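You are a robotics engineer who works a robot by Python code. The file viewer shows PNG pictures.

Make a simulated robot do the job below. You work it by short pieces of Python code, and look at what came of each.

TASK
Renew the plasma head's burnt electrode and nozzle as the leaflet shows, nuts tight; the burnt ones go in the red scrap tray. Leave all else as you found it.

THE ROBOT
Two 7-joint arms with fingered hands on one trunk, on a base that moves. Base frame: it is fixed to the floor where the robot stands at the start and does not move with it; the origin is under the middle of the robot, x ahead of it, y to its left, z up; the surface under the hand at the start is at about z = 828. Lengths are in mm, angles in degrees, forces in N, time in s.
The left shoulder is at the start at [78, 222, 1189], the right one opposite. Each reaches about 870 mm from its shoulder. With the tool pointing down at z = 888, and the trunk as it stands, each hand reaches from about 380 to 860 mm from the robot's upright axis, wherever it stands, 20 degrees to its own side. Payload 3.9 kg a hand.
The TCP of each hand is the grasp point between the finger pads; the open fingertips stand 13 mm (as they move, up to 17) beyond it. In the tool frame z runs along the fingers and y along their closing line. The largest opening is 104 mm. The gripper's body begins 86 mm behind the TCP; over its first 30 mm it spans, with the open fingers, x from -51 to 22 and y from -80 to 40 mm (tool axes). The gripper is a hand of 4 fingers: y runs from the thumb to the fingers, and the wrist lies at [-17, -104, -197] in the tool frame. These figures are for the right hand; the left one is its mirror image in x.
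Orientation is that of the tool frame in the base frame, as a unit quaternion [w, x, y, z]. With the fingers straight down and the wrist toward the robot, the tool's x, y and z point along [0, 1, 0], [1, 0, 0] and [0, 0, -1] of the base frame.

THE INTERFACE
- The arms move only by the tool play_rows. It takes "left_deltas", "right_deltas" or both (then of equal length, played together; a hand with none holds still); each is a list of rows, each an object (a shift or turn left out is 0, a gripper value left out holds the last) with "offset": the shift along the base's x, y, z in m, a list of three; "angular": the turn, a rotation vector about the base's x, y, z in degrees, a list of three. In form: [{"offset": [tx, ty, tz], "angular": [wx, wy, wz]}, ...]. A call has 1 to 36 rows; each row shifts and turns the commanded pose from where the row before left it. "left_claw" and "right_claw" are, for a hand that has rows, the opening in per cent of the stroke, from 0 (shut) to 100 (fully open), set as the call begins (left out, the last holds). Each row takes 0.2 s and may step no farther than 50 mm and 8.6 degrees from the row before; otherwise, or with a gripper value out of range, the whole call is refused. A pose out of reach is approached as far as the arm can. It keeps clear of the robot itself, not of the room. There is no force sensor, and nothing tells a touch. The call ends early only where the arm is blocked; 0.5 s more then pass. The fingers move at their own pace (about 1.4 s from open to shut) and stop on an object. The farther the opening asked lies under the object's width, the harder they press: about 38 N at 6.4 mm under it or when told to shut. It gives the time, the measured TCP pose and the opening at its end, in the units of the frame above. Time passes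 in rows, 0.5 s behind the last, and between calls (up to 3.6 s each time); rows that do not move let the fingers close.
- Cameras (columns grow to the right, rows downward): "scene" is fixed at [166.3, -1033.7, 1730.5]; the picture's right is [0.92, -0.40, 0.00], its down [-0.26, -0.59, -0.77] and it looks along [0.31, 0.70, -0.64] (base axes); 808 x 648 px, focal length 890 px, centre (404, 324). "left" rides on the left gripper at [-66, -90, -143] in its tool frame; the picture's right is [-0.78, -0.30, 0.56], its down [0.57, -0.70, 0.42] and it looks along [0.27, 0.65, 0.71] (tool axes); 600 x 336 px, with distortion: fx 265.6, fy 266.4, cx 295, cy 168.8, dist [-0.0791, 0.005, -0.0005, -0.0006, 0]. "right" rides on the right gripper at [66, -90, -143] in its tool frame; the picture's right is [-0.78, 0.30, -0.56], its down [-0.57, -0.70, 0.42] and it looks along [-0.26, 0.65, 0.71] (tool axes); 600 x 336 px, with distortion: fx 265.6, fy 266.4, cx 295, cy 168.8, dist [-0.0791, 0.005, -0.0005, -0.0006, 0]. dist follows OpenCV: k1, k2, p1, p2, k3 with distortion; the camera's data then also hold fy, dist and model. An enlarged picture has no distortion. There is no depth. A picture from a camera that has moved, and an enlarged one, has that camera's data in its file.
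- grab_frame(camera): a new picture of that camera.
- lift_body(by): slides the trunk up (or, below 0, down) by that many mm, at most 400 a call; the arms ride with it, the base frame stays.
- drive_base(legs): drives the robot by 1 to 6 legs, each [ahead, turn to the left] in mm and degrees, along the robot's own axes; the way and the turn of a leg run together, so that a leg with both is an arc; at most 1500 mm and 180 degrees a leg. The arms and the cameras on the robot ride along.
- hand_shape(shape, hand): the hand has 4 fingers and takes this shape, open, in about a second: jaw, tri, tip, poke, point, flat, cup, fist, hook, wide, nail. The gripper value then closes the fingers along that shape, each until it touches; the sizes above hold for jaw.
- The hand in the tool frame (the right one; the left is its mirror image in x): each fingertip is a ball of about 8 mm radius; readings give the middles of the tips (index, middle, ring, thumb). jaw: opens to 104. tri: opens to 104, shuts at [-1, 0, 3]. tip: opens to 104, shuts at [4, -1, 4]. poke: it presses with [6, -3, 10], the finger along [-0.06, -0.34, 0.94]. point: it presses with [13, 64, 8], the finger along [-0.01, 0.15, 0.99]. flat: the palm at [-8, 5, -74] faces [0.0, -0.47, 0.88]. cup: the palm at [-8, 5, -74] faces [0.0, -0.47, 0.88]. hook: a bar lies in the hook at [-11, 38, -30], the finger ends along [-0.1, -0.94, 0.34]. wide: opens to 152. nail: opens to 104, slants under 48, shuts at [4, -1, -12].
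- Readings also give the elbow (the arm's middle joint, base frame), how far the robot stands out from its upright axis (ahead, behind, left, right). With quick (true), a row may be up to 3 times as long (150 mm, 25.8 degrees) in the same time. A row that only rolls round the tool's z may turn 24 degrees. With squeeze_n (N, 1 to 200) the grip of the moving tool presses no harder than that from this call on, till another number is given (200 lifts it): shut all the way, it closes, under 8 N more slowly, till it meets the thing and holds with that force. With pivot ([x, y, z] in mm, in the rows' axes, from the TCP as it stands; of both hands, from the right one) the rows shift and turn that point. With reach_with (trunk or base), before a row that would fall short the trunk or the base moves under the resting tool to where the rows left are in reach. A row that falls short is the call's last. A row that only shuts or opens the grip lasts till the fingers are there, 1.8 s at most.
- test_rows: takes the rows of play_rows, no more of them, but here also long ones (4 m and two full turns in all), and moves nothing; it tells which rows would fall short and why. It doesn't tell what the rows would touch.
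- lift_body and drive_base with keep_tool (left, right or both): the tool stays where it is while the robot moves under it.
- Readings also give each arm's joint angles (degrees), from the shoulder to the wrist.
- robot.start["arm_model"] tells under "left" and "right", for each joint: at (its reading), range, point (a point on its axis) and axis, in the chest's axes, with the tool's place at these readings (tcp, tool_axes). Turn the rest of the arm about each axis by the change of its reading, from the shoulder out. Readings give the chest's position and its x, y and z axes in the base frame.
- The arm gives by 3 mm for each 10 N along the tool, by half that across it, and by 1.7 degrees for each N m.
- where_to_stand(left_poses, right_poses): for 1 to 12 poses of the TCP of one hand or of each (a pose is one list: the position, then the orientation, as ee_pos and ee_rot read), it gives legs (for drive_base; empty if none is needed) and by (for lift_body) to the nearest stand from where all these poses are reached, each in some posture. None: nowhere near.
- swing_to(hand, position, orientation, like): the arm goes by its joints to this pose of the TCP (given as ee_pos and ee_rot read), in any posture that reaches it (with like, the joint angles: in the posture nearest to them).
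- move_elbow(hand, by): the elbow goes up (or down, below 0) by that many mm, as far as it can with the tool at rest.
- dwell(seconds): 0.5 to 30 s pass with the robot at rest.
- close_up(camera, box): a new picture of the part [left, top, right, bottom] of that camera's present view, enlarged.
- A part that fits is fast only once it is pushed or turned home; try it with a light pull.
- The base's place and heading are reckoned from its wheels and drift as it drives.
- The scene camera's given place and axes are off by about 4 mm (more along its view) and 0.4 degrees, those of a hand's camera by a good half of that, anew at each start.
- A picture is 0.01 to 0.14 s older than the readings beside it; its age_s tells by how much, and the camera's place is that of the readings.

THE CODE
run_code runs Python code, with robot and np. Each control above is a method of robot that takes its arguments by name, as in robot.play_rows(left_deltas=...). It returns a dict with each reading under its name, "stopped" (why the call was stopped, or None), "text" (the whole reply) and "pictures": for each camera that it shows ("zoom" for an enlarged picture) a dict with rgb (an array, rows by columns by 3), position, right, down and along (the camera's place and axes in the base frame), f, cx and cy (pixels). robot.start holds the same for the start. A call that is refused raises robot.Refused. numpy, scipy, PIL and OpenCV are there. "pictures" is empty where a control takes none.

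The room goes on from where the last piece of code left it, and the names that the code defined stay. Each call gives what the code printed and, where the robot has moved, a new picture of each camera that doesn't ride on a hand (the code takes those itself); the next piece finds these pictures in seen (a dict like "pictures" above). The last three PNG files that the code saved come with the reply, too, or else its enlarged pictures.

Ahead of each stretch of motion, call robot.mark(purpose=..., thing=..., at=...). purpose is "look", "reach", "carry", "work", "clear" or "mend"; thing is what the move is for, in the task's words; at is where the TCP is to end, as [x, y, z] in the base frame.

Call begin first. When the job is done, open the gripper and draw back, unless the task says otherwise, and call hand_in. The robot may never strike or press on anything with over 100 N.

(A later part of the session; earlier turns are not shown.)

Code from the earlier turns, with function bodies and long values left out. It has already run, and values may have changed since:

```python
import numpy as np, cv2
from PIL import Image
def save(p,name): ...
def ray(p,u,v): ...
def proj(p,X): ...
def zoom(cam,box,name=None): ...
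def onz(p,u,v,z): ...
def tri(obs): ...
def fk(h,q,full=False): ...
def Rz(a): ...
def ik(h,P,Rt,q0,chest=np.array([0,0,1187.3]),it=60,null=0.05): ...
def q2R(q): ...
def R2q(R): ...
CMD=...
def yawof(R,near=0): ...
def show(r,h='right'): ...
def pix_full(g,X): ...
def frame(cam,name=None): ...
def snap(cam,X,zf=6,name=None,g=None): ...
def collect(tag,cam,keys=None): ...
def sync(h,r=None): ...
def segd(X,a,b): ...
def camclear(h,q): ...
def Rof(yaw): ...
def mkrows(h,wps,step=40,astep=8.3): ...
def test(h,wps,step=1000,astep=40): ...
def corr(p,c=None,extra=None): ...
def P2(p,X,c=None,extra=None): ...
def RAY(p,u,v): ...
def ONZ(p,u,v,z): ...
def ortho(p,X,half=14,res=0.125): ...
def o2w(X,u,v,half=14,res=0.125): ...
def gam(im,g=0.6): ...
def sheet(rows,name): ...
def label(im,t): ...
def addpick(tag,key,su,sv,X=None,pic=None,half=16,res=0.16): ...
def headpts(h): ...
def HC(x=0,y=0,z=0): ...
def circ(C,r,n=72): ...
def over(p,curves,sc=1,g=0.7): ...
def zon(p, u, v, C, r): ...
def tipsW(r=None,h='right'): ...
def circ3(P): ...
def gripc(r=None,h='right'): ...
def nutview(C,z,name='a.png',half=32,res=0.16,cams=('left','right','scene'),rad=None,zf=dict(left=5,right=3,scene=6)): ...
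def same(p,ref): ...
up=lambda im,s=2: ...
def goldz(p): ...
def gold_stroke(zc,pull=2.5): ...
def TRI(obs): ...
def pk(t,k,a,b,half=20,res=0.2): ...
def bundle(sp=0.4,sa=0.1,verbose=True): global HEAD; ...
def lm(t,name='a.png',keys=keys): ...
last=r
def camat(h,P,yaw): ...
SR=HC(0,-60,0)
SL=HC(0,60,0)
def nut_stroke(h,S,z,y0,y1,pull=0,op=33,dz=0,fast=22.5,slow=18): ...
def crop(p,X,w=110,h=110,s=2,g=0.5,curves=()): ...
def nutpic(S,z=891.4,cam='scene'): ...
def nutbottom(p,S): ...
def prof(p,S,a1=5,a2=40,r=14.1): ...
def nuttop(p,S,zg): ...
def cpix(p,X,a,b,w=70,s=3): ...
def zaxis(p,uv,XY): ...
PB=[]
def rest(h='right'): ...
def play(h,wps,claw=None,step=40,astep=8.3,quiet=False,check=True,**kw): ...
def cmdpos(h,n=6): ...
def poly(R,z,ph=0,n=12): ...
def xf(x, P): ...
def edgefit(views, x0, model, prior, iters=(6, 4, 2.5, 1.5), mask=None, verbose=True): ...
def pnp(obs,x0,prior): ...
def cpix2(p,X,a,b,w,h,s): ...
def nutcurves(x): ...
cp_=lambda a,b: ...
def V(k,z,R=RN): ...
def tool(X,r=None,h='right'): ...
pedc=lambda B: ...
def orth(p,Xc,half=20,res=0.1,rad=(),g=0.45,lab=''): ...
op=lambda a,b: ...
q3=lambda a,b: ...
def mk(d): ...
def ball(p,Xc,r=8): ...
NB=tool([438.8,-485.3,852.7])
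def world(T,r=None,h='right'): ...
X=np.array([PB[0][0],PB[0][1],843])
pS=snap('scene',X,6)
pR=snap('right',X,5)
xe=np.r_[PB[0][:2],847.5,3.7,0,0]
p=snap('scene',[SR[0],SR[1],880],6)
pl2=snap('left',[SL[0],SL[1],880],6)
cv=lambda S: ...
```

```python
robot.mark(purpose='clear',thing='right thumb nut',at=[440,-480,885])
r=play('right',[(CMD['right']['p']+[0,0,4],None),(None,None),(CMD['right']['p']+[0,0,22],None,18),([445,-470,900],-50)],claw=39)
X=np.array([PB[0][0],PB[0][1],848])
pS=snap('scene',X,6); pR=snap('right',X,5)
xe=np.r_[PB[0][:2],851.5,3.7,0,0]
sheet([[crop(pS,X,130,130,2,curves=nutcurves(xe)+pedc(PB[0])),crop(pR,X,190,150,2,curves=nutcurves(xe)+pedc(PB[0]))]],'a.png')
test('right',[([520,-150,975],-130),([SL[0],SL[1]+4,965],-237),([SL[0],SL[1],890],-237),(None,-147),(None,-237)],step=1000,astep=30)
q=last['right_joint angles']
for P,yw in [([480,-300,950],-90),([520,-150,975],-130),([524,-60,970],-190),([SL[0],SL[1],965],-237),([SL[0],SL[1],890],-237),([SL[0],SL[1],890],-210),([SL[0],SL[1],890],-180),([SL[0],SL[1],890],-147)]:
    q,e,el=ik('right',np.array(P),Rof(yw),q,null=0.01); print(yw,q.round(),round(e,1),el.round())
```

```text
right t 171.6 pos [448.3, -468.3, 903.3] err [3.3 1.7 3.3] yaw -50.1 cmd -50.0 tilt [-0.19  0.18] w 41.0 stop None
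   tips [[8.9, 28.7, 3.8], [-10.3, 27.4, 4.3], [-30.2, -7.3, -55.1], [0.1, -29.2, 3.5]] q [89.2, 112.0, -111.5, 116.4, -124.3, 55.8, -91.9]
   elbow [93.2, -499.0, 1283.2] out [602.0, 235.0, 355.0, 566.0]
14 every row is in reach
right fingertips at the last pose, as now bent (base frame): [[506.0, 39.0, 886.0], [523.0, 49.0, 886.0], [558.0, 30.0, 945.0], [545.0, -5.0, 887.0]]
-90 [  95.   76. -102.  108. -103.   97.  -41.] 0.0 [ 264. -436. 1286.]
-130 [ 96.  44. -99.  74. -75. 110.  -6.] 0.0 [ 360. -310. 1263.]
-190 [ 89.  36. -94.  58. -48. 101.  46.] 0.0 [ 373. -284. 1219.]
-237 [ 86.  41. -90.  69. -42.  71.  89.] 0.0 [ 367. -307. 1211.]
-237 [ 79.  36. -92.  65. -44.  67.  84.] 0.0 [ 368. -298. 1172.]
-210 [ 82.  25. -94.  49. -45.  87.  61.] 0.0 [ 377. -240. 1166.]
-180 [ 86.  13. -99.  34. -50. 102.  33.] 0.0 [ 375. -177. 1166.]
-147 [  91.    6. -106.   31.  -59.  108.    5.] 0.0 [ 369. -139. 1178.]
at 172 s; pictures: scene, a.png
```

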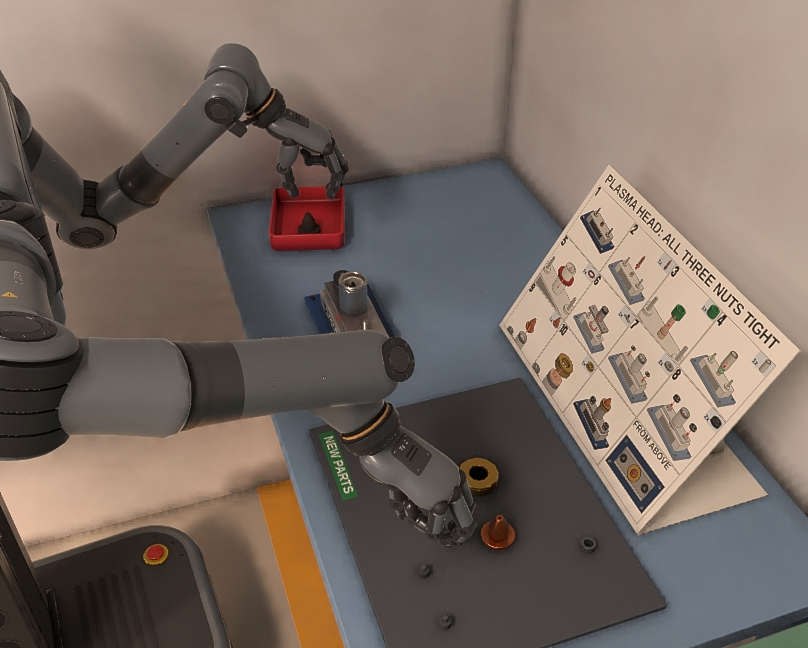

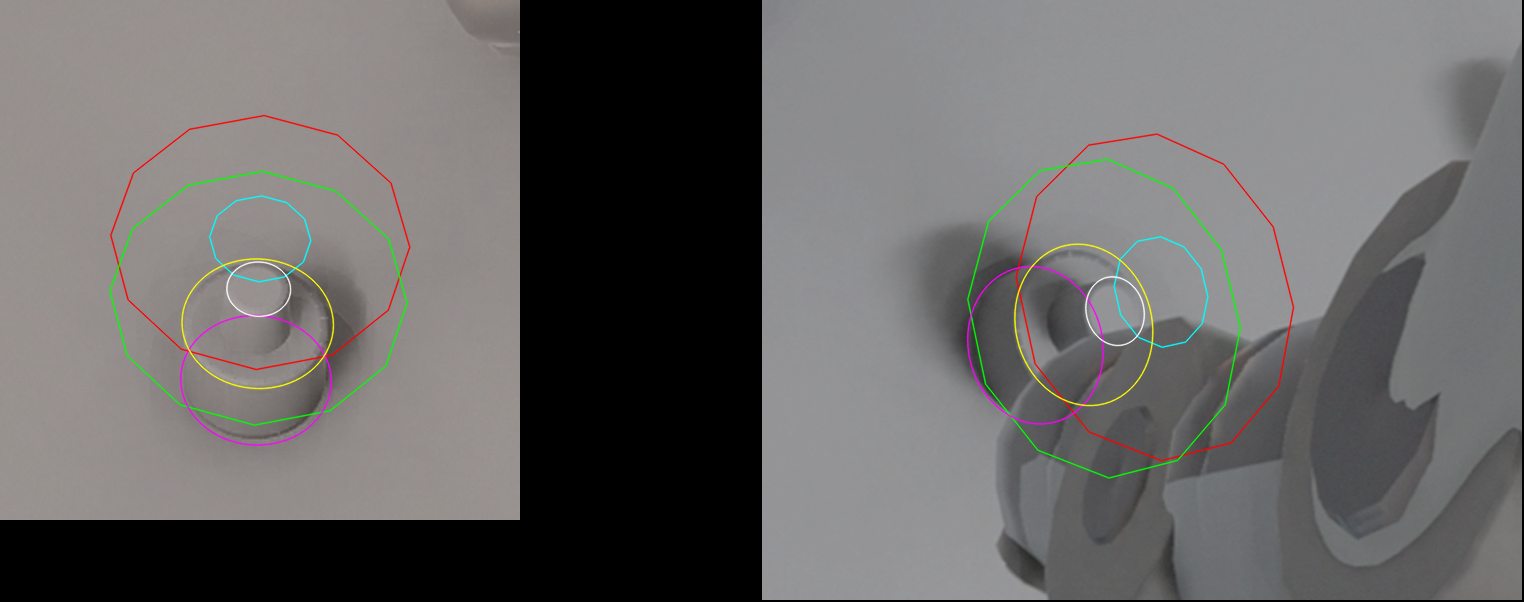

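```python
g=frame('right'); Image.fromarray(up(gam(g['rgb'],0.6))).save('a.png')
p=zoom('scene',[320,430,560,648]); Image.fromarray(gam(p['rgb'],0.6)).save('b.png')
```

```text
at 172 s; pictures: a.png, b.png
```

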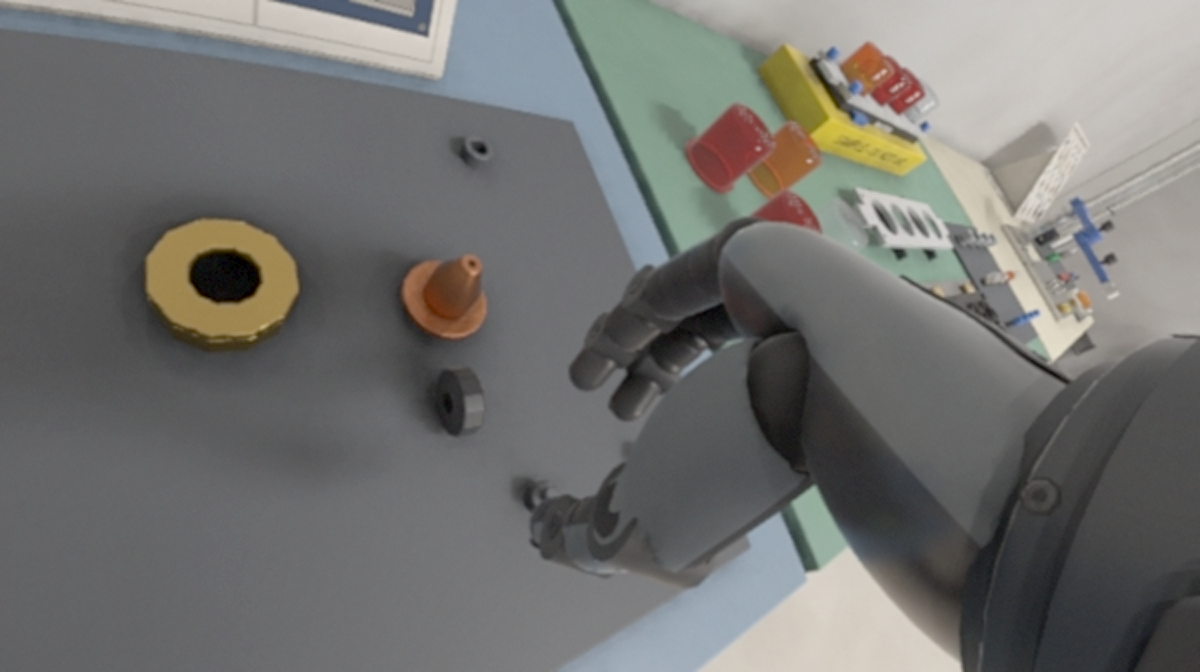

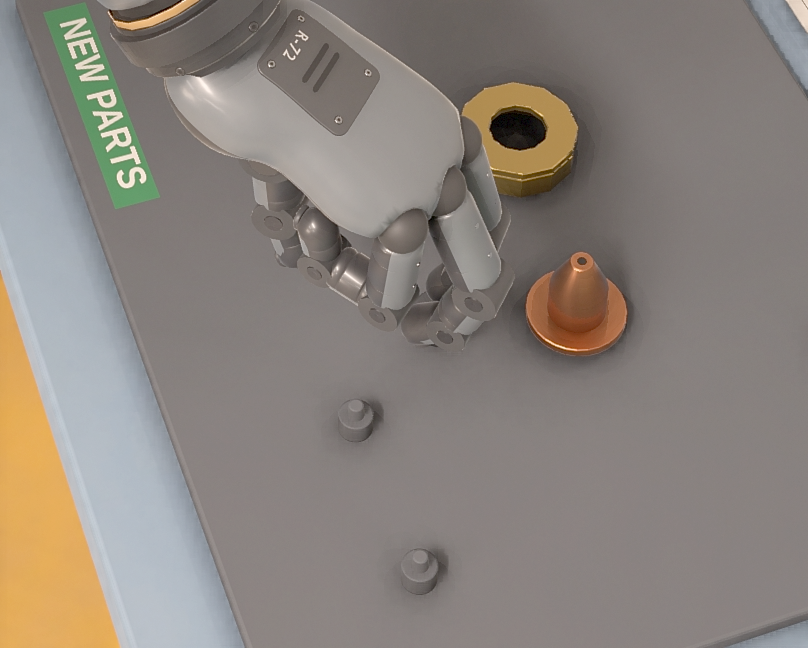

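```python
Xn=ONZ(g,230,200,842); print(Xn)
pR=snap('right',Xn,6); Image.fromarray(up(gam(pR['rgb'],0.45))).save('a.png')
pS=snap('scene',Xn,6); Image.fromarray(gam(pS['rgb'],0.5)).save('b.png')
pL=snap('left',Xn,6); print(pL is None)
```

```text
[ 489.71205037 -459.81358855  842.        ]
True
at 172 s; pictures: a.png, b.png
```

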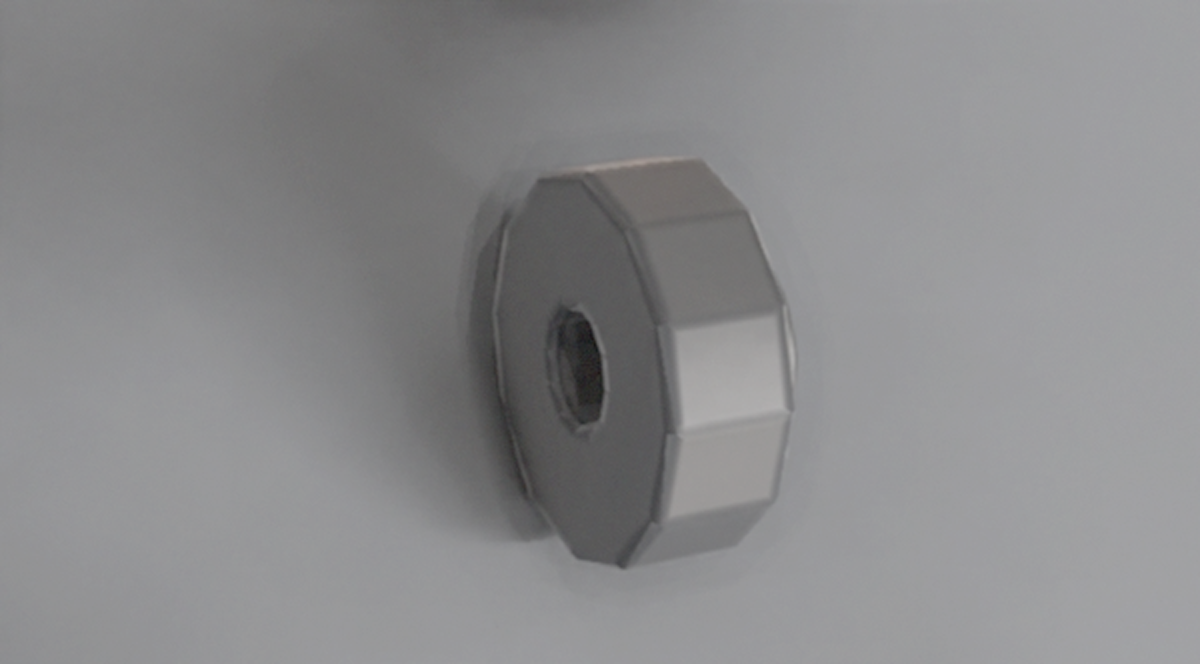

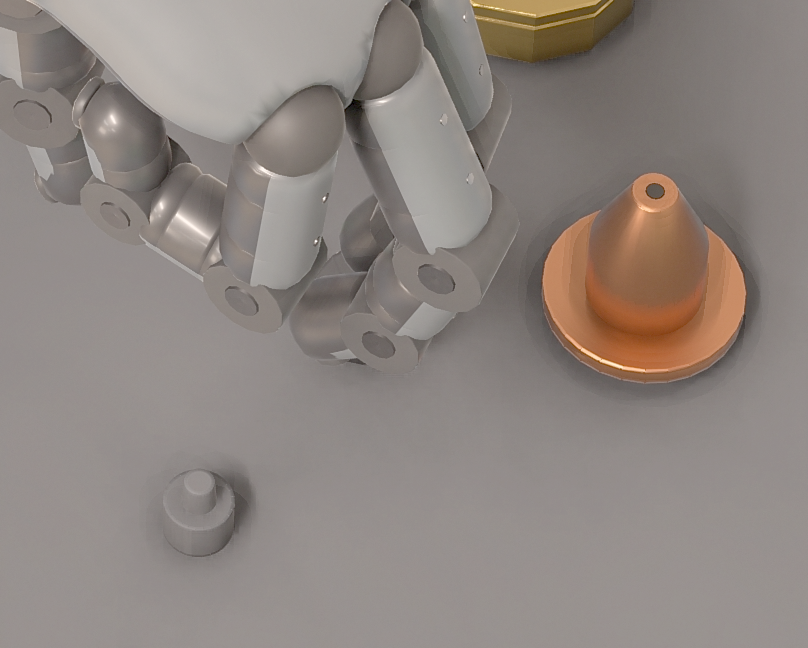

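```python
h2=lambda a,b:((a+.5)/2,(b+.5)/2)
T=[ONZ(pR,*h2(*ab),856) for ab in [(674,330),(776,313),(682,430),(785,410)]]; print(np.round(T,1))
ax=(T[1]+T[3]-T[0]-T[2]); ax/=np.linalg.norm(ax); cen=np.mean(T,0); print(cen,ax,np.degrees(np.arctan2(ax[1],ax[0])),'hole',ONZ(pR,*h2(576,370),842))
```

```text
[[ 487.3 -455.4  856. ]
 [ 486.4 -463.4  856. ]
 [ 480.3 -453.3  856. ]
 [ 479.5 -461.2  856. ]]
[ 483.35994049 -458.33051237  856.        ] [-0.10055133 -0.99493187  0.        ] -95.7709191428874 hole [ 489.6163716  -454.26435466  842.        ]
at 172 s; pictures: none, as the robot has not moved
```

```python
robot.mark(purpose='mend',thing='right thumb nut standing on its rim',at=[486,-489,854.5])
r=play('right',[([488,-471,888],-96),([488,-471,853.5],None,12)],claw=46)
print(tipsW().round(1))
pR=snap('right',[489,-465,845],3.5); Image.fromarray(up(gam(pR['rgb'],0.45))).save('a.png')
pS=snap('scene',Xn,6); Image.fromarray(gam(pS['rgb'],0.5)).save('b.png')
```

```text
right t 173.8 pos [487.0, -469.9, 854.0] err [-1.   1.1  0.5] yaw -96.0 cmd -96.0 tilt [ 0. -0.] w 46.6 stop None
   tips [[10.1, 31.5, 4.7], [-10.8, 32.0, 4.0], [-30.3, -7.2, -54.1], [-0.1, -31.8, 2.9]] q [87.3, 83.2, -114.9, 91.8, -108.5, 75.6, -52.1]
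   elbow [232.0, -463.3, 1259.9] out [602.0, 235.0, 355.0, 538.0]
[[ 493.8 -502.3  849.3]
 [ 472.9 -500.6  850. ]
 [ 457.6 -459.6  908.1]
 [ 490.2 -438.3  851.1]]
at 174 s; pictures: scene, a.png, b.png
```

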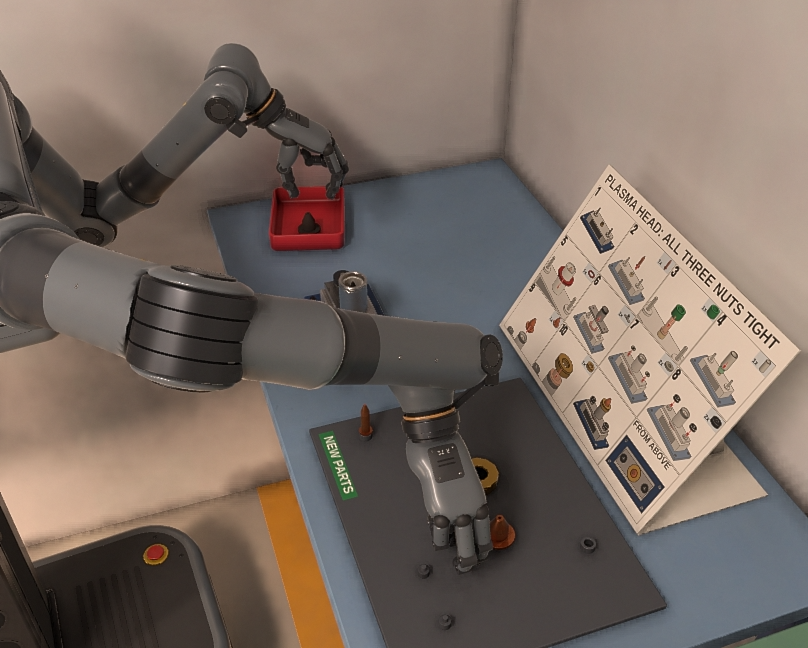

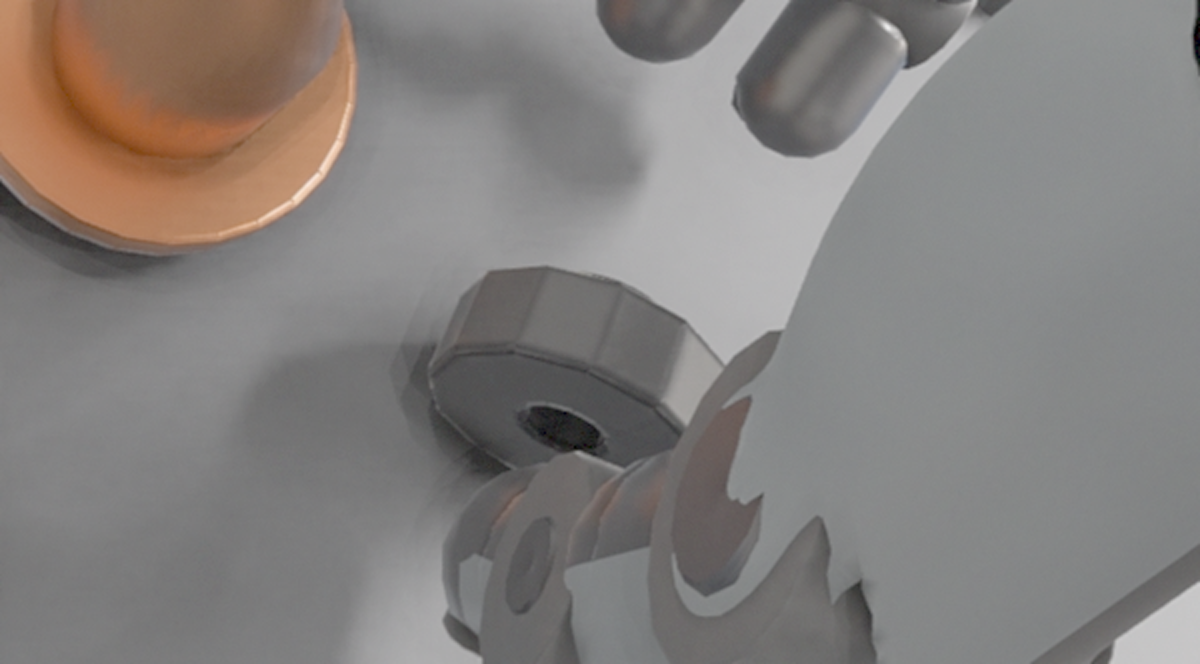

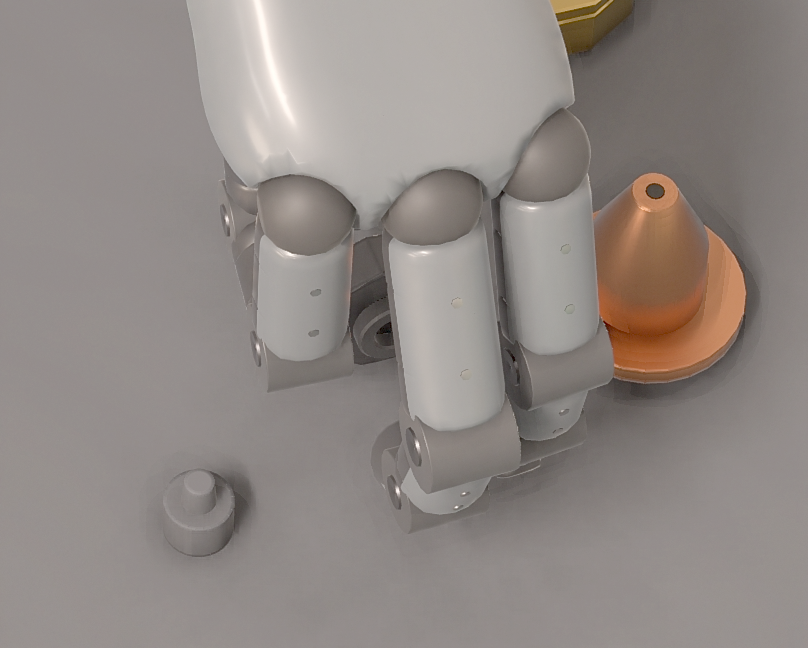

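```python
r=play('right',[([486.6,-479,853.5],None,4),([485.3,-491,853.5],None,2)])
pR=snap('right',[487,-480,838],3.5); Image.fromarray(up(gam(pR['rgb'],0.45))).save('a.png')
```

```text
right t 176.3 pos [485.6, -490.9, 854.4] err [0.3 0.1 0.9] yaw -95.8 cmd -96.0 tilt [ 0.11 -0.01] w 46.6 stop None
   tips [[10.1, 31.5, 4.7], [-10.8, 32.0, 4.0], [-30.3, -7.2, -54.1], [-0.1, -31.8, 2.9]] q [86.7, 85.1, -115.0, 90.7, -108.9, 74.1, -54.6]
   elbow [222.9, -470.2, 1260.6] out [602.0, 235.0, 355.0, 557.0]
at 176 s; pictures: scene, a.png
```

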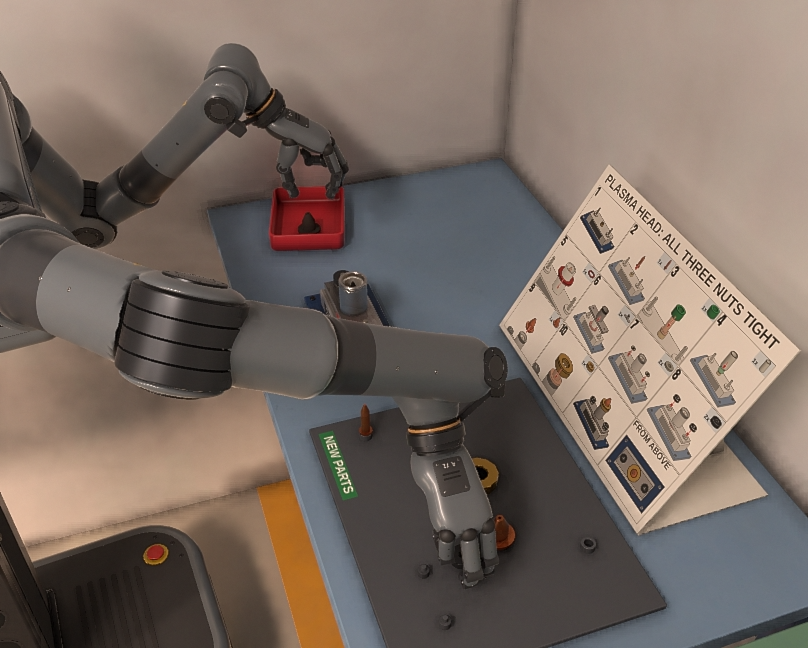

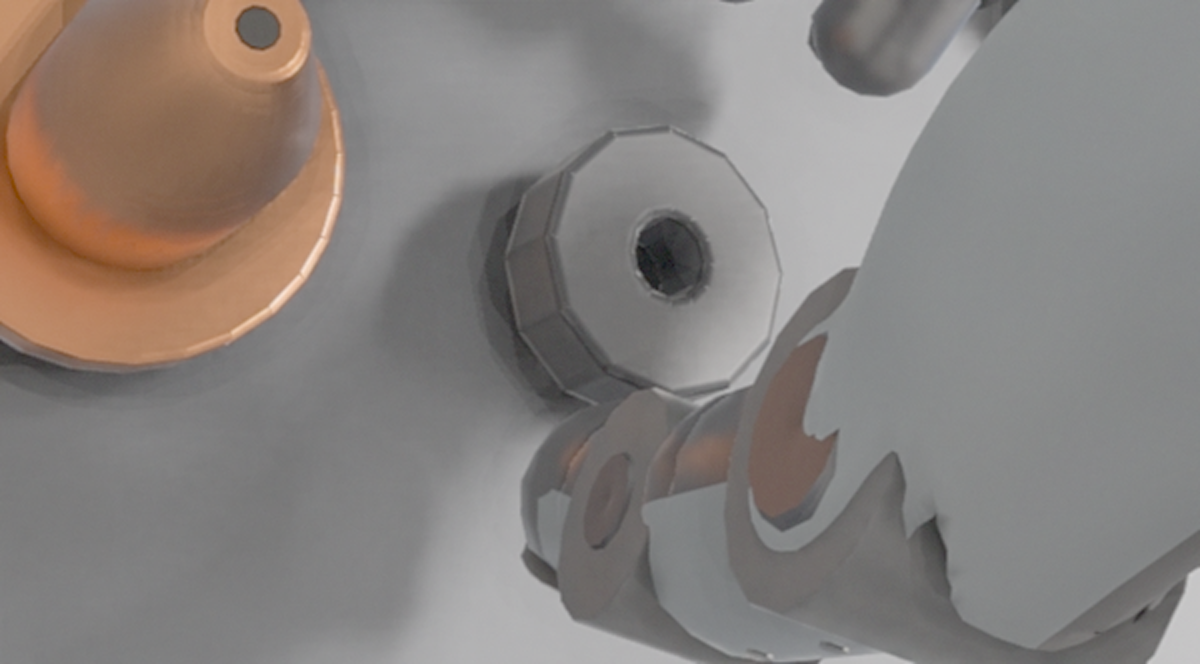

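```python
NR=ONZ(pR,*h2(671,256),842); print('right nut',NR)
for yw in (10,20,30):
    gq=camat('right',[525,-255,960],yw); print(yw,pix_full(gq,[SL[0],SL[1],890])[0].round(),pix_full(gq,[SR[0],SR[1],890])[0].round(),gq['position'].round())
test('left',[([SL[0],SL[1]+4,925],-42),([SL[0],SL[1],890],-42),(None,48),(None,-42)],step=40,astep=10)
q=last['left_joint angles']
for yw in (-42,-10,20,48):
    q,e,el=ik('left',np.array([SL[0],SL[1],890]),Rof(yw),q,null=0.01); print(yw,q.round(),round(e,1),el.round(),camclear('left',q).round())
robot.mark(purpose='clear',thing='right thumb nut',at=[525,-255,960])
r=play('right',[([486,-488,885],-88,31),([505,-380,935],-35),([525,-255,960],20)])
pS=snap('scene',NR,6); Image.fromarray(over(pS,[circ([NR[0],NR[1],842],14.5),circ([NR[0],NR[1],832],14.5)],1,0.5)).save('b.png')
frame('right','a.png')
```

```text
right nut [ 485.45607101 -488.21826688  842.        ]
10 [13. 19.] [103. 123.] [ 425. -205. 1104.]
20 [70.  9.] [131. 109.] [ 418. -223. 1104.]
30 [121.   8.] [160. 101.] [ 414. -242. 1104.]
23 every row is in reach
left fingertips at the last pose, as now bent (base frame): [[542.0, -6.0, 887.0], [556.0, 8.0, 887.0], [542.0, 46.0, 945.0], [505.0, 39.0, 887.0]]
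-42 [ 20.  13. -30. 114.  23. -85.   3.] 0.0 [198. 267. 928.] 97.0
-10 [ 18.   7. -36. 112.  -4. -90.  33.] 0.0 [184. 234. 918.] 100.0
20 [  19.   -2.  -39.  103.  -23. -101.   57.] 0.0 [187. 188. 922.] 100.0
48 [  23.  -11.  -36.   91.  -34. -112.   78.] 0.0 [198. 140. 938.] 100.0
right t 180.0 pos [526.5, -254.6, 961.2] err [1.5 0.4 1.2] yaw 19.8 cmd 20.0 tilt [ 0.09 -0.07] w 46.6 stop None
   tips [[10.1, 31.5, 4.7], [-10.8, 32.0, 4.0], [-30.3, -7.2, -54.1], [-0.1, -31.8, 2.9]] q [99.2, 96.2, -113.2, 112.3, -88.7, 30.9, -164.1]
   elbow [176.4, -483.0, 1296.0] out [602.0, 235.0, 355.0, 558.0]
at 180 s; pictures: scene, b.png, a.png
```

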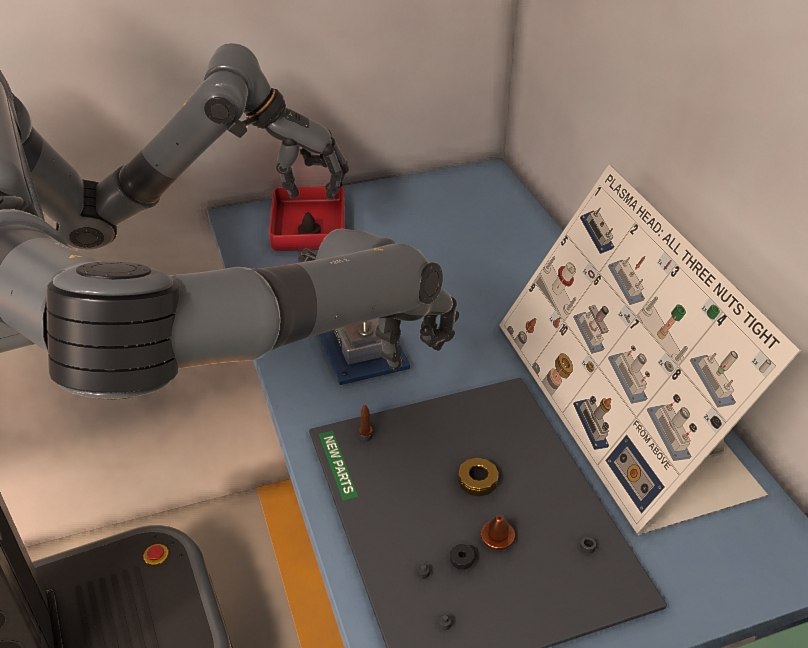

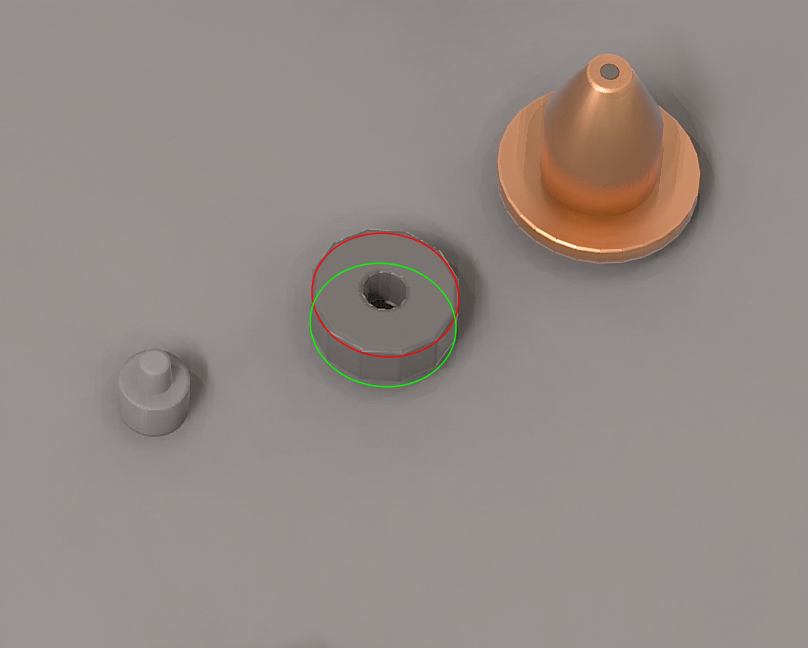

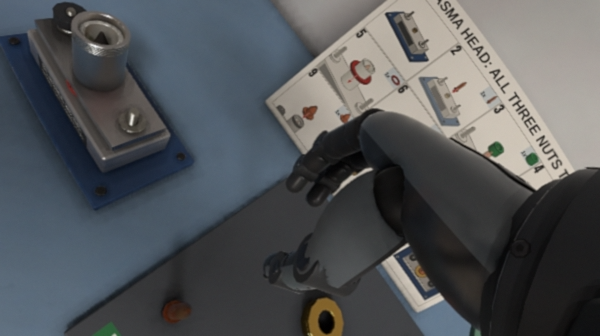

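```python
robot.mark(purpose='reach',thing='left thumb nut',at=[528.6,19.3,890])
CMD['left']['p']=cmdpos('left')
r=play('left',[([SL[0],SL[1]+8,935],-42,36),([SL[0],SL[1],905],None,16),([SL[0],SL[1],889.5],None,8)],claw=38)
pl=snap('left',[SL[0],SL[1],892],4); Image.fromarray(over(pl,[circ([SL[0],SL[1],891.4],14.5),circ([SL[0],SL[1],894.7],3)],2,0.5)).save('a.png')
pr=snap('right',[SL[0],SL[1],900],5); Image.fromarray(up(gam(pr['rgb'],0.5))).save('b.png')
print(tool([SL[0],SL[1],886],h='left'))
```

```text
left t 182.1 pos [526.8, 18.9, 889.6] err [-1.8 -0.4  0.1] yaw -42.0 cmd -42.0 tilt [0. 0.] w 39.4 stop None
   tips [[-9.6, 27.3, 4.3], [10.4, 28.7, 3.8], [29.3, -7.7, -54.4], [0.2, -29.3, 2.2]] q [19.5, 13.4, -30.1, 114.9, 22.9, -85.0, 3.5]
   elbow [198.9, 266.8, 927.1] out [596.0, 235.0, 335.0, 558.0]
[1.47554371 1.10335343 3.6       ]
at 182 s; pictures: scene, a.png, b.png
```

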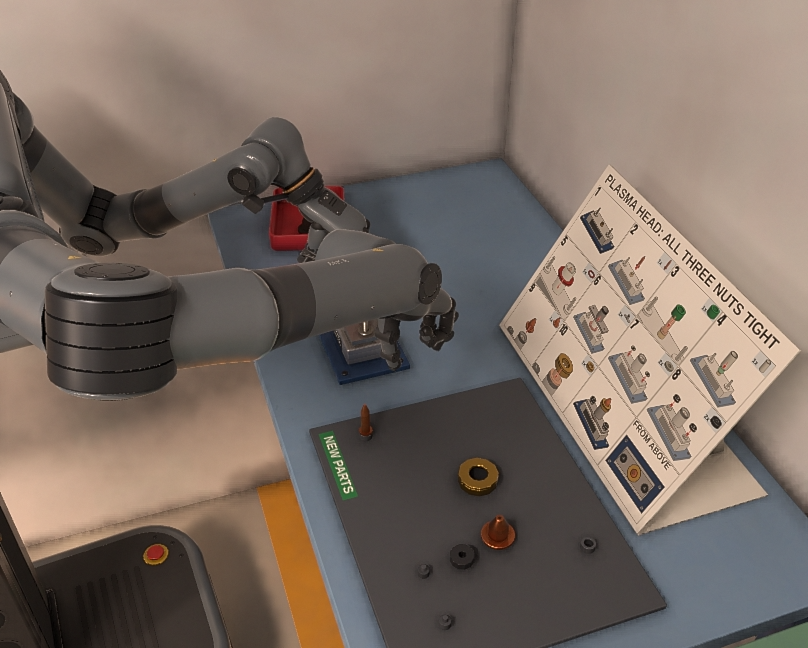

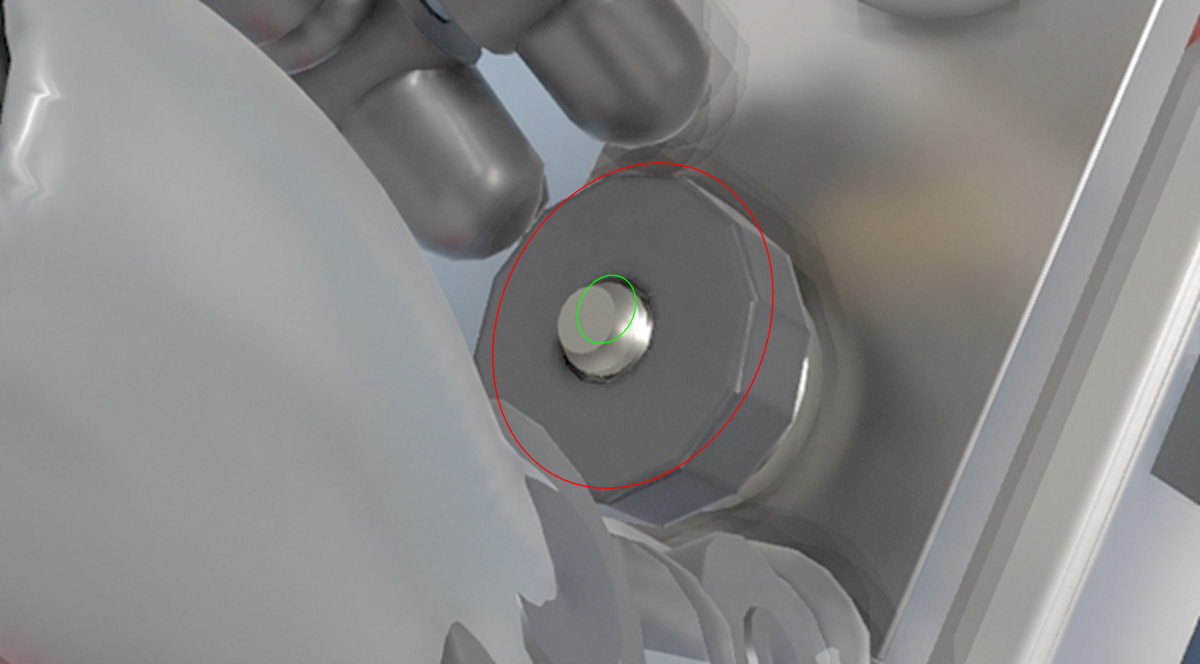

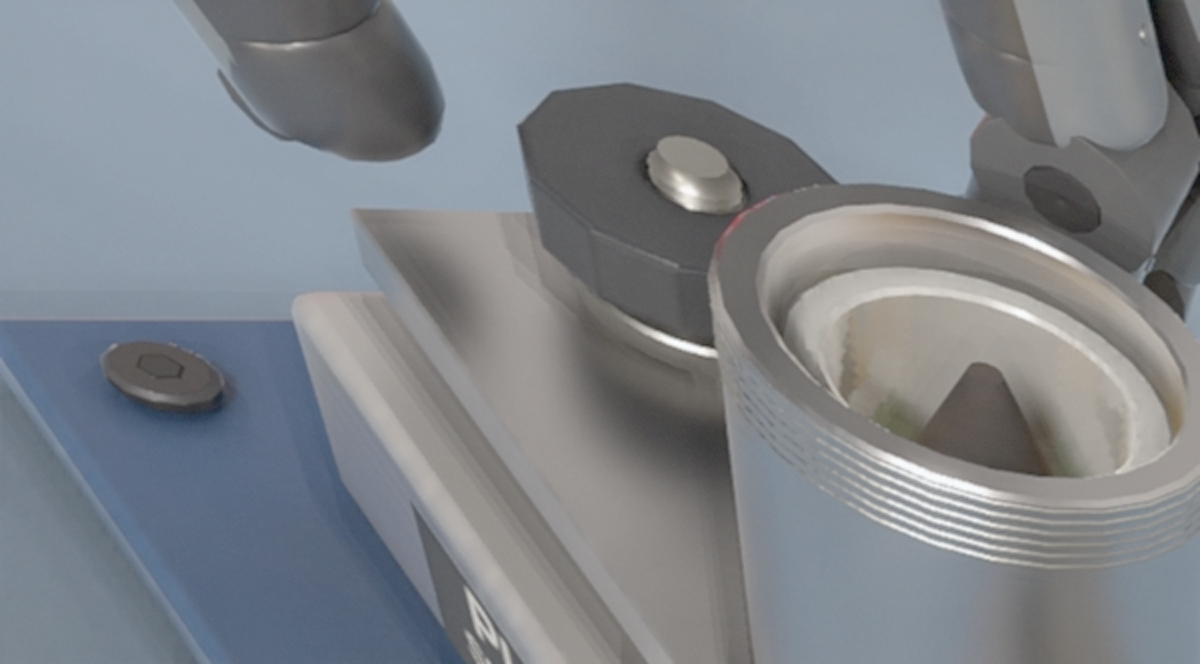

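```python
r=play('left',[([SL[0]+1,SL[1]+1,889.5],None),(None,None),(None,None)],claw=0,squeeze_n=200)
gripc(h='left')
N1=snap('left',[SL[0],SL[1],888],4)
robot.mark(purpose='work',thing='left thumb nut',at=[528.6,19.3,891])
r=play('left',[(None,None),(None,33,40,12.5)])
gripc(h='left')
N2=snap('left',[SL[0],SL[1],888],4)
sheet([[up(gam(N1['rgb'][:,150:450],0.45)),up(gam(same(N2,N1)[:,150:450],0.45))]],'a.png')
pr=snap('right',[SL[0],SL[1],900],4); Image.fromarray(up(gam(pr['rgb'],0.5))).save('b.png')
```

```text
left t 183.2 pos [529.0, 20.6, 889.5] err [-0.6  0.3  0. ] yaw -42.0 cmd -42.0 tilt [0. 0.] w 23.2 stop None
   tips [[-8.2, 19.3, 3.5], [11.7, 16.6, 2.9], [29.2, -7.1, -55.1], [0.1, -20.6, 1.8]] q [19.6, 13.4, -30.0, 114.6, 23.0, -84.8, 3.4]
   elbow [196.3, 269.7, 928.5] out [596.0, 235.0, 335.0, 558.0]
grip centre tool [-0.7  0.1] R-8 12.7 world [528.6  20.1] z [886.  886.6 887.7]
left t 185.0 pos [528.3, 19.3, 889.4] err [-1.3 -1.  -0.1] yaw 33.0 cmd 33.0 tilt [-0.05 -0.1 ] w 17.0 stop None
   tips [[-8.5, 17.9, 3.6], [10.7, 16.4, 2.5], [29.9, -5.2, -64.0], [2.6, -19.2, 1.7]] q [30.5, 9.1, -48.3, 102.5, -8.7, -111.6, 82.3]
   elbow [240.6, 229.5, 947.7] out [596.0, 235.0, 298.0, 560.0]
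grip centre tool [-0.2  0.2] R-8 11.6 world [528.6  19.2] z [885.8 886.9 887.7]
Traceback (most recent call last):
  File "code71", line 10, in <module>
    pr=snap('right',[SL[0],SL[1],900],4); Image.fromarray(up(gam(pr['rgb'],0.5))).save('b.png')
                                                                 ~~^^^^^^^
TypeError: 'NoneType' object is not subscriptable
at 185 s; pictures: scene, a.png
```

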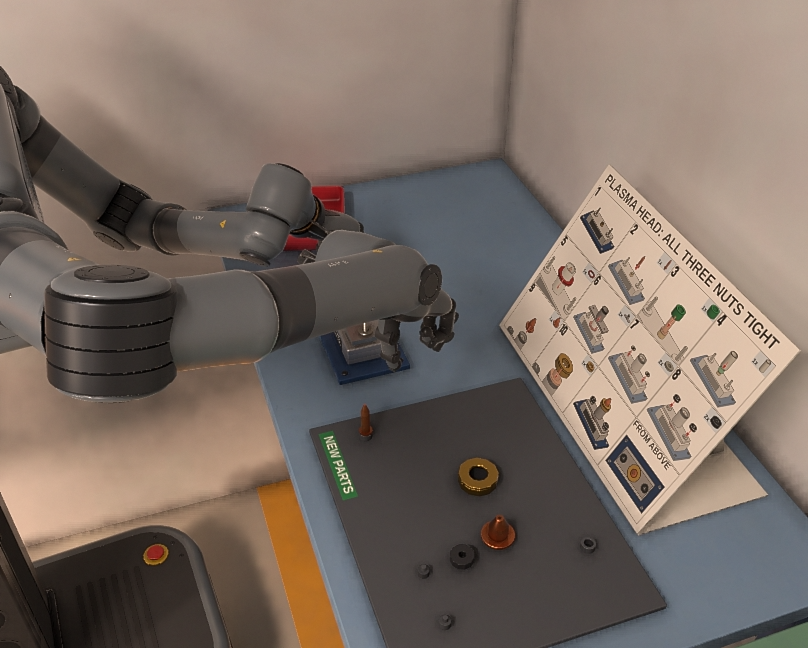

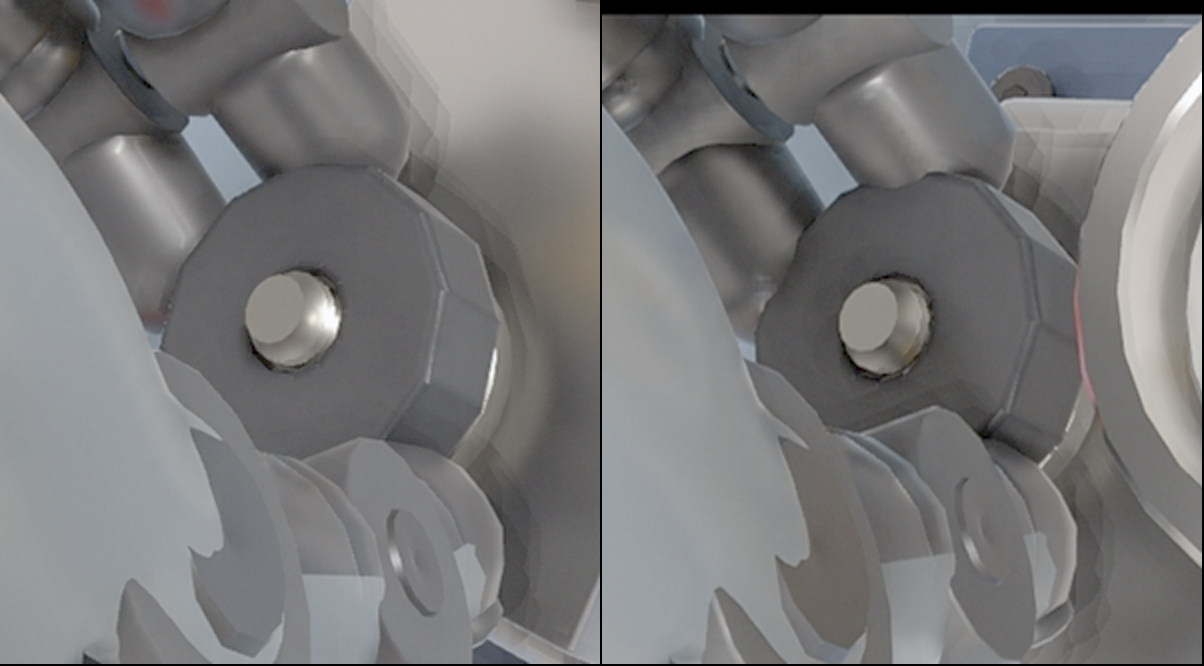

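```python
SLg=SL+[0.7,0.7,0]
r=play('left',[(None,48,40,15)])
def lpic():
    p=snap('left',[SL[0],SL[1],892],6); return crop(p,[SL[0],SL[1],892],150,150,1,g=0.45)
def rpic():
    p=snap('right',[SL[0],SL[1],880],6); return crop(p,[SL[0],SL[1],885],150,150,1,g=0.5)
a=[lpic()];b=[rpic()]; nL=1
for i in range(4):
    nut_stroke('left',SLg,889.7 if i<2 else 890.5,-42,48); nL+=1
a.append(lpic());b.append(rpic())
sheet([[up(i) for i in a],[up(i) for i in b]],'a.png'); print(last['left_elbow'],last['stands out'],last['left_joint angles'])
```

```text
left t 185.7 pos [528.8, 19.8, 889.5] err [-0.8 -0.5  0. ] yaw 48.2 cmd 48.0 tilt [-0.11  0.04] w 16.6 stop None
   tips [[-7.8, 17.1, 2.6], [10.9, 14.6, 2.5], [29.7, -3.5, -64.5], [1.1, -18.8, 1.3]] q [27.0, -5.3, -39.9, 92.3, -25.6, -115.4, 83.5]
   elbow [219.7, 167.3, 940.5] out [596.0, 235.0, 289.0, 560.0]
t 190.3 pos [525.3, 19.9, 890.1] err [-4.  -0.1  0.4] yaw 48.1 w 16.9 grip centre tool [-2.6 -0.3] R-8 11.3 world [527.   17.9] z [886.8 886.1 888. ]
t 195.0 pos [526.5, 19.6, 890.4] err [-2.8 -0.4  0.7] yaw 48.5 w 15.1 grip centre tool [-1.2 -0.3] R-8 10.2 world [527.2  18.6] z [885.9 887.9 888.5]
t 199.6 pos [526.8, 19.2, 890.3] err [-2.5 -0.8 -0.2] yaw 48.2 w 16.1 grip centre tool [-0.2  0.4] R-8 10.4 world [527.2  19.4] z [886.1 887.4 888.1]
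t 204.5 pos [527.5, 21.6, 892.5] err [-1.8  1.6  2. ] yaw 48.6 w 16.5 grip centre tool [-0.7 -0.3] R-8 10.8 world [527.9  20.9] z [889.1 889.9 889.9]
[216.7, 163.9, 939.7] [596.0, 235.0, 290.0, 559.0] [26.9, -5.6, -40.0, 92.2, -26.4, -115.5, 83.5]
at 204 s; pictures: scene, a.png
```

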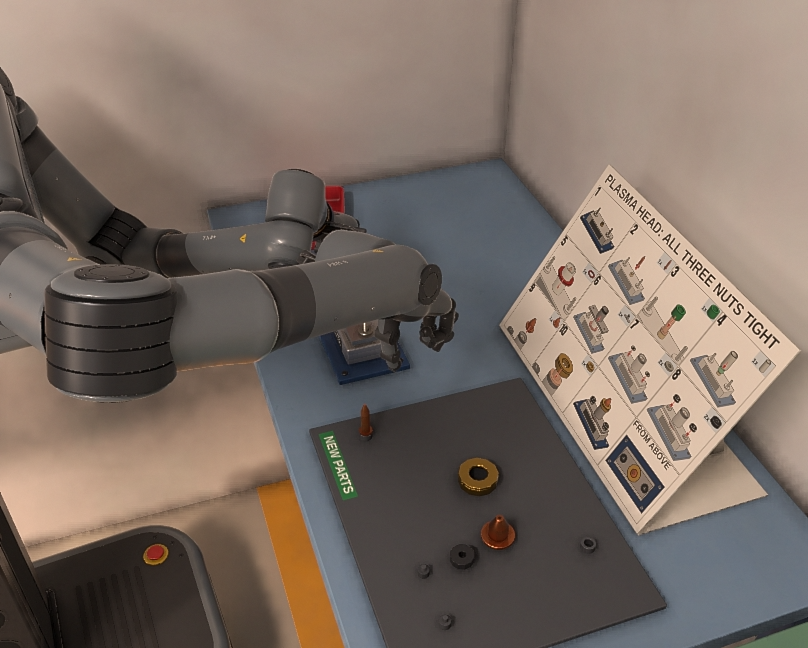

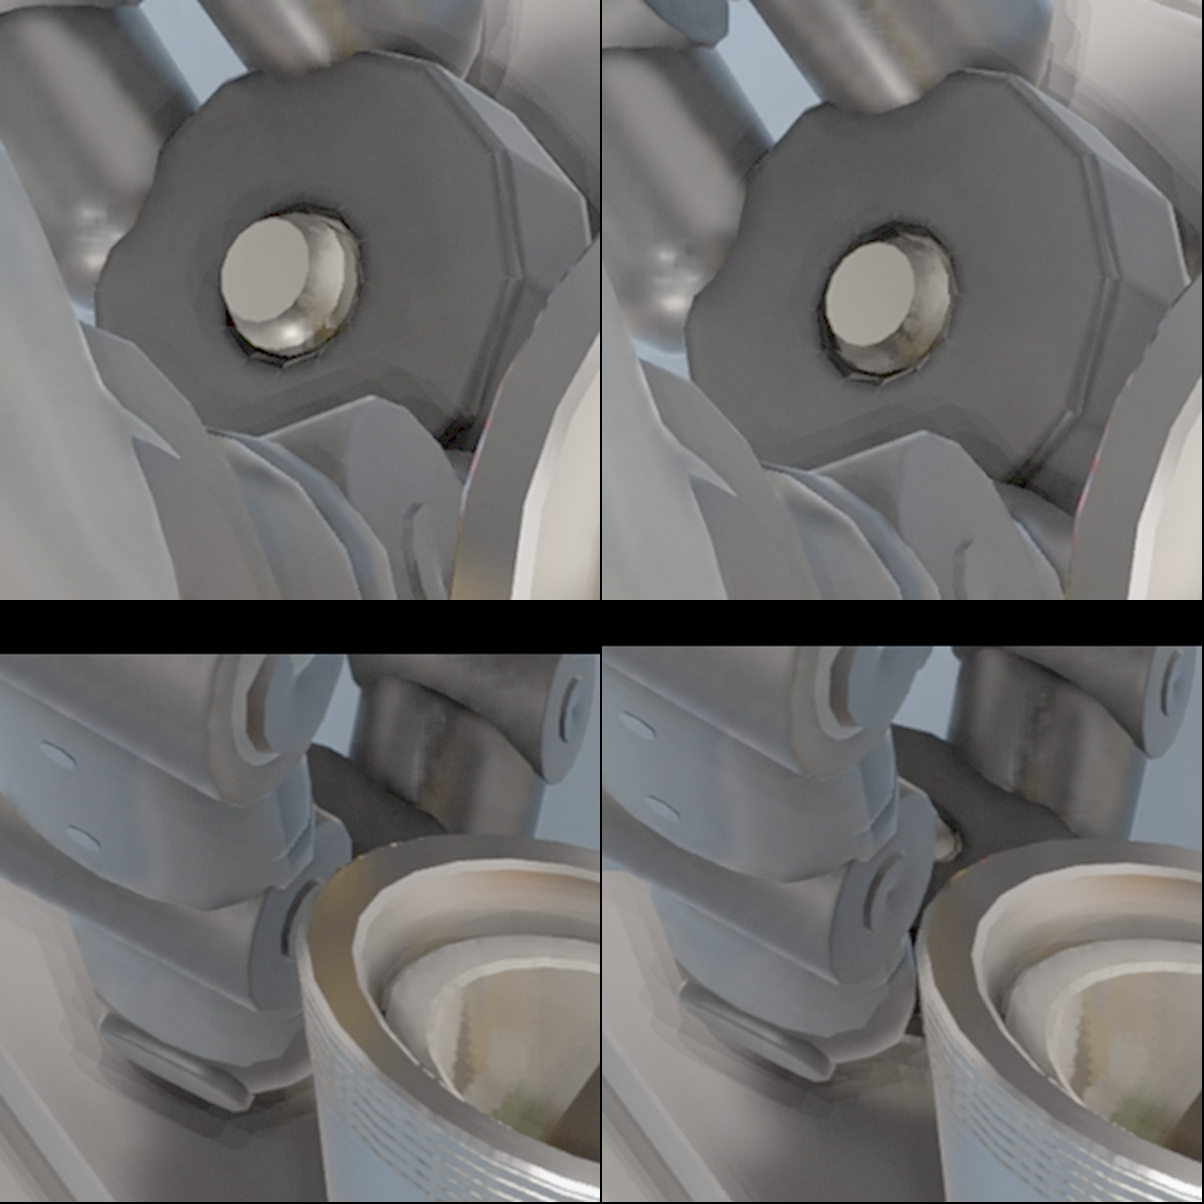

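```python
for i in range(11):
    nut_stroke('left',SLg,890+0.31*3*((nL+1)//3),-43,47); nL+=1
a=[lpic()]
nut_stroke('left',SLg,894.5,-43,47,pull=3.5); nL+=1
a.append(lpic()); sheet([[up(i) for i in a]],'a.png'); print(nL)
```

```text
t 209.4 pos [526.6, 19.7, 889.8] err [-2.7 -0.3 -2.1] yaw 47.2 w 17.6 grip centre tool [-1.6 -0.1] R-8 10.8 world [527.7  18.6] z [887.2 887.5 887.4]
t 213.9 pos [527.8, 18.6, 893.0] err [-1.5 -1.4  1.1] yaw 47.7 w 17.3 grip centre tool [-1.8  0.1] R-8 11.9 world [529.2  17.5] z [889.2 890.1 890.8]
t 218.3 pos [527.4, 21.0, 890.9] err [-1.9  1.  -1. ] yaw 47.3 w 14.2 grip centre tool [-0.6 -0.3] R-8 10.5 world [527.6  20.4] z [887.  887.8 888.1]
t 223.0 pos [527.1, 20.2, 893.2] err [-2.2  0.2  0.4] yaw 47.3 w 14.5 grip centre tool [-0.7  0.3] R-8 10.8 world [527.8  19.9] z [889.1 889.8 891.4]
t 228.0 pos [527.2, 18.9, 893.1] err [-2.1 -1.1  0.3] yaw 47.2 w 16.1 grip centre tool [ 0.4 -0.1] R-8 11.0 world [526.8  19.1] z [888.6 890.3 890.8]
t 232.6 pos [527.6, 21.4, 894.0] err [-1.7  1.4  1.2] yaw 47.2 w 15.5 grip centre tool [-1.4 -0.9] R-8 11.0 world [528.   19.8] z [889.5 890.4 892. ]
t 237.4 pos [526.7, 19.3, 893.4] err [-2.6 -0.7 -0.3] yaw 47.5 w 16.1 grip centre tool [-1.3 -1. ] R-8 11.4 world [527.   17.7] z [889.7 890.5 891.6]
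t 242.2 pos [526.8, 20.7, 893.9] err [-2.5  0.7  0.2] yaw 47.3 w 16.1 grip centre tool [-2.1  0.1] R-8 11.3 world [528.4  19.3] z [891.1 891.6 892.4]
t 246.6 pos [525.4, 21.7, 895.0] err [-3.9  1.7  1.3] yaw 47.2 w 15.3 grip centre tool [-5.1 -0. ] R-8 10.8 world [529.1  18.2] z [892.1 892.6 893.5]
t 251.3 pos [529.6, 17.8, 893.7] err [ 0.3 -2.2 -0.9] yaw 47.2 w 17.8 grip centre tool [1.9 0.3] R-8 11.3 world [528.4  19.3] z [890.4 890.6 891.5]
t 255.9 pos [527.6, 20.2, 894.3] err [-1.7  0.2 -0.4] yaw 47.3 w 15.4 grip centre tool [-2.1 -0.8] R-8 10.9 world [528.6  18.2] z [890.8 891.3 892.6]
t 260.8 pos [526.8, 20.4, 894.6] err [-2.5  0.4 -3.4] yaw 47.4 w 13.6 grip centre tool [-0.7 -0.2] R-8 10.7 world [527.2  19.8] z [890.7 890.8 892.9]
17
at 261 s; pictures: scene, a.png
```

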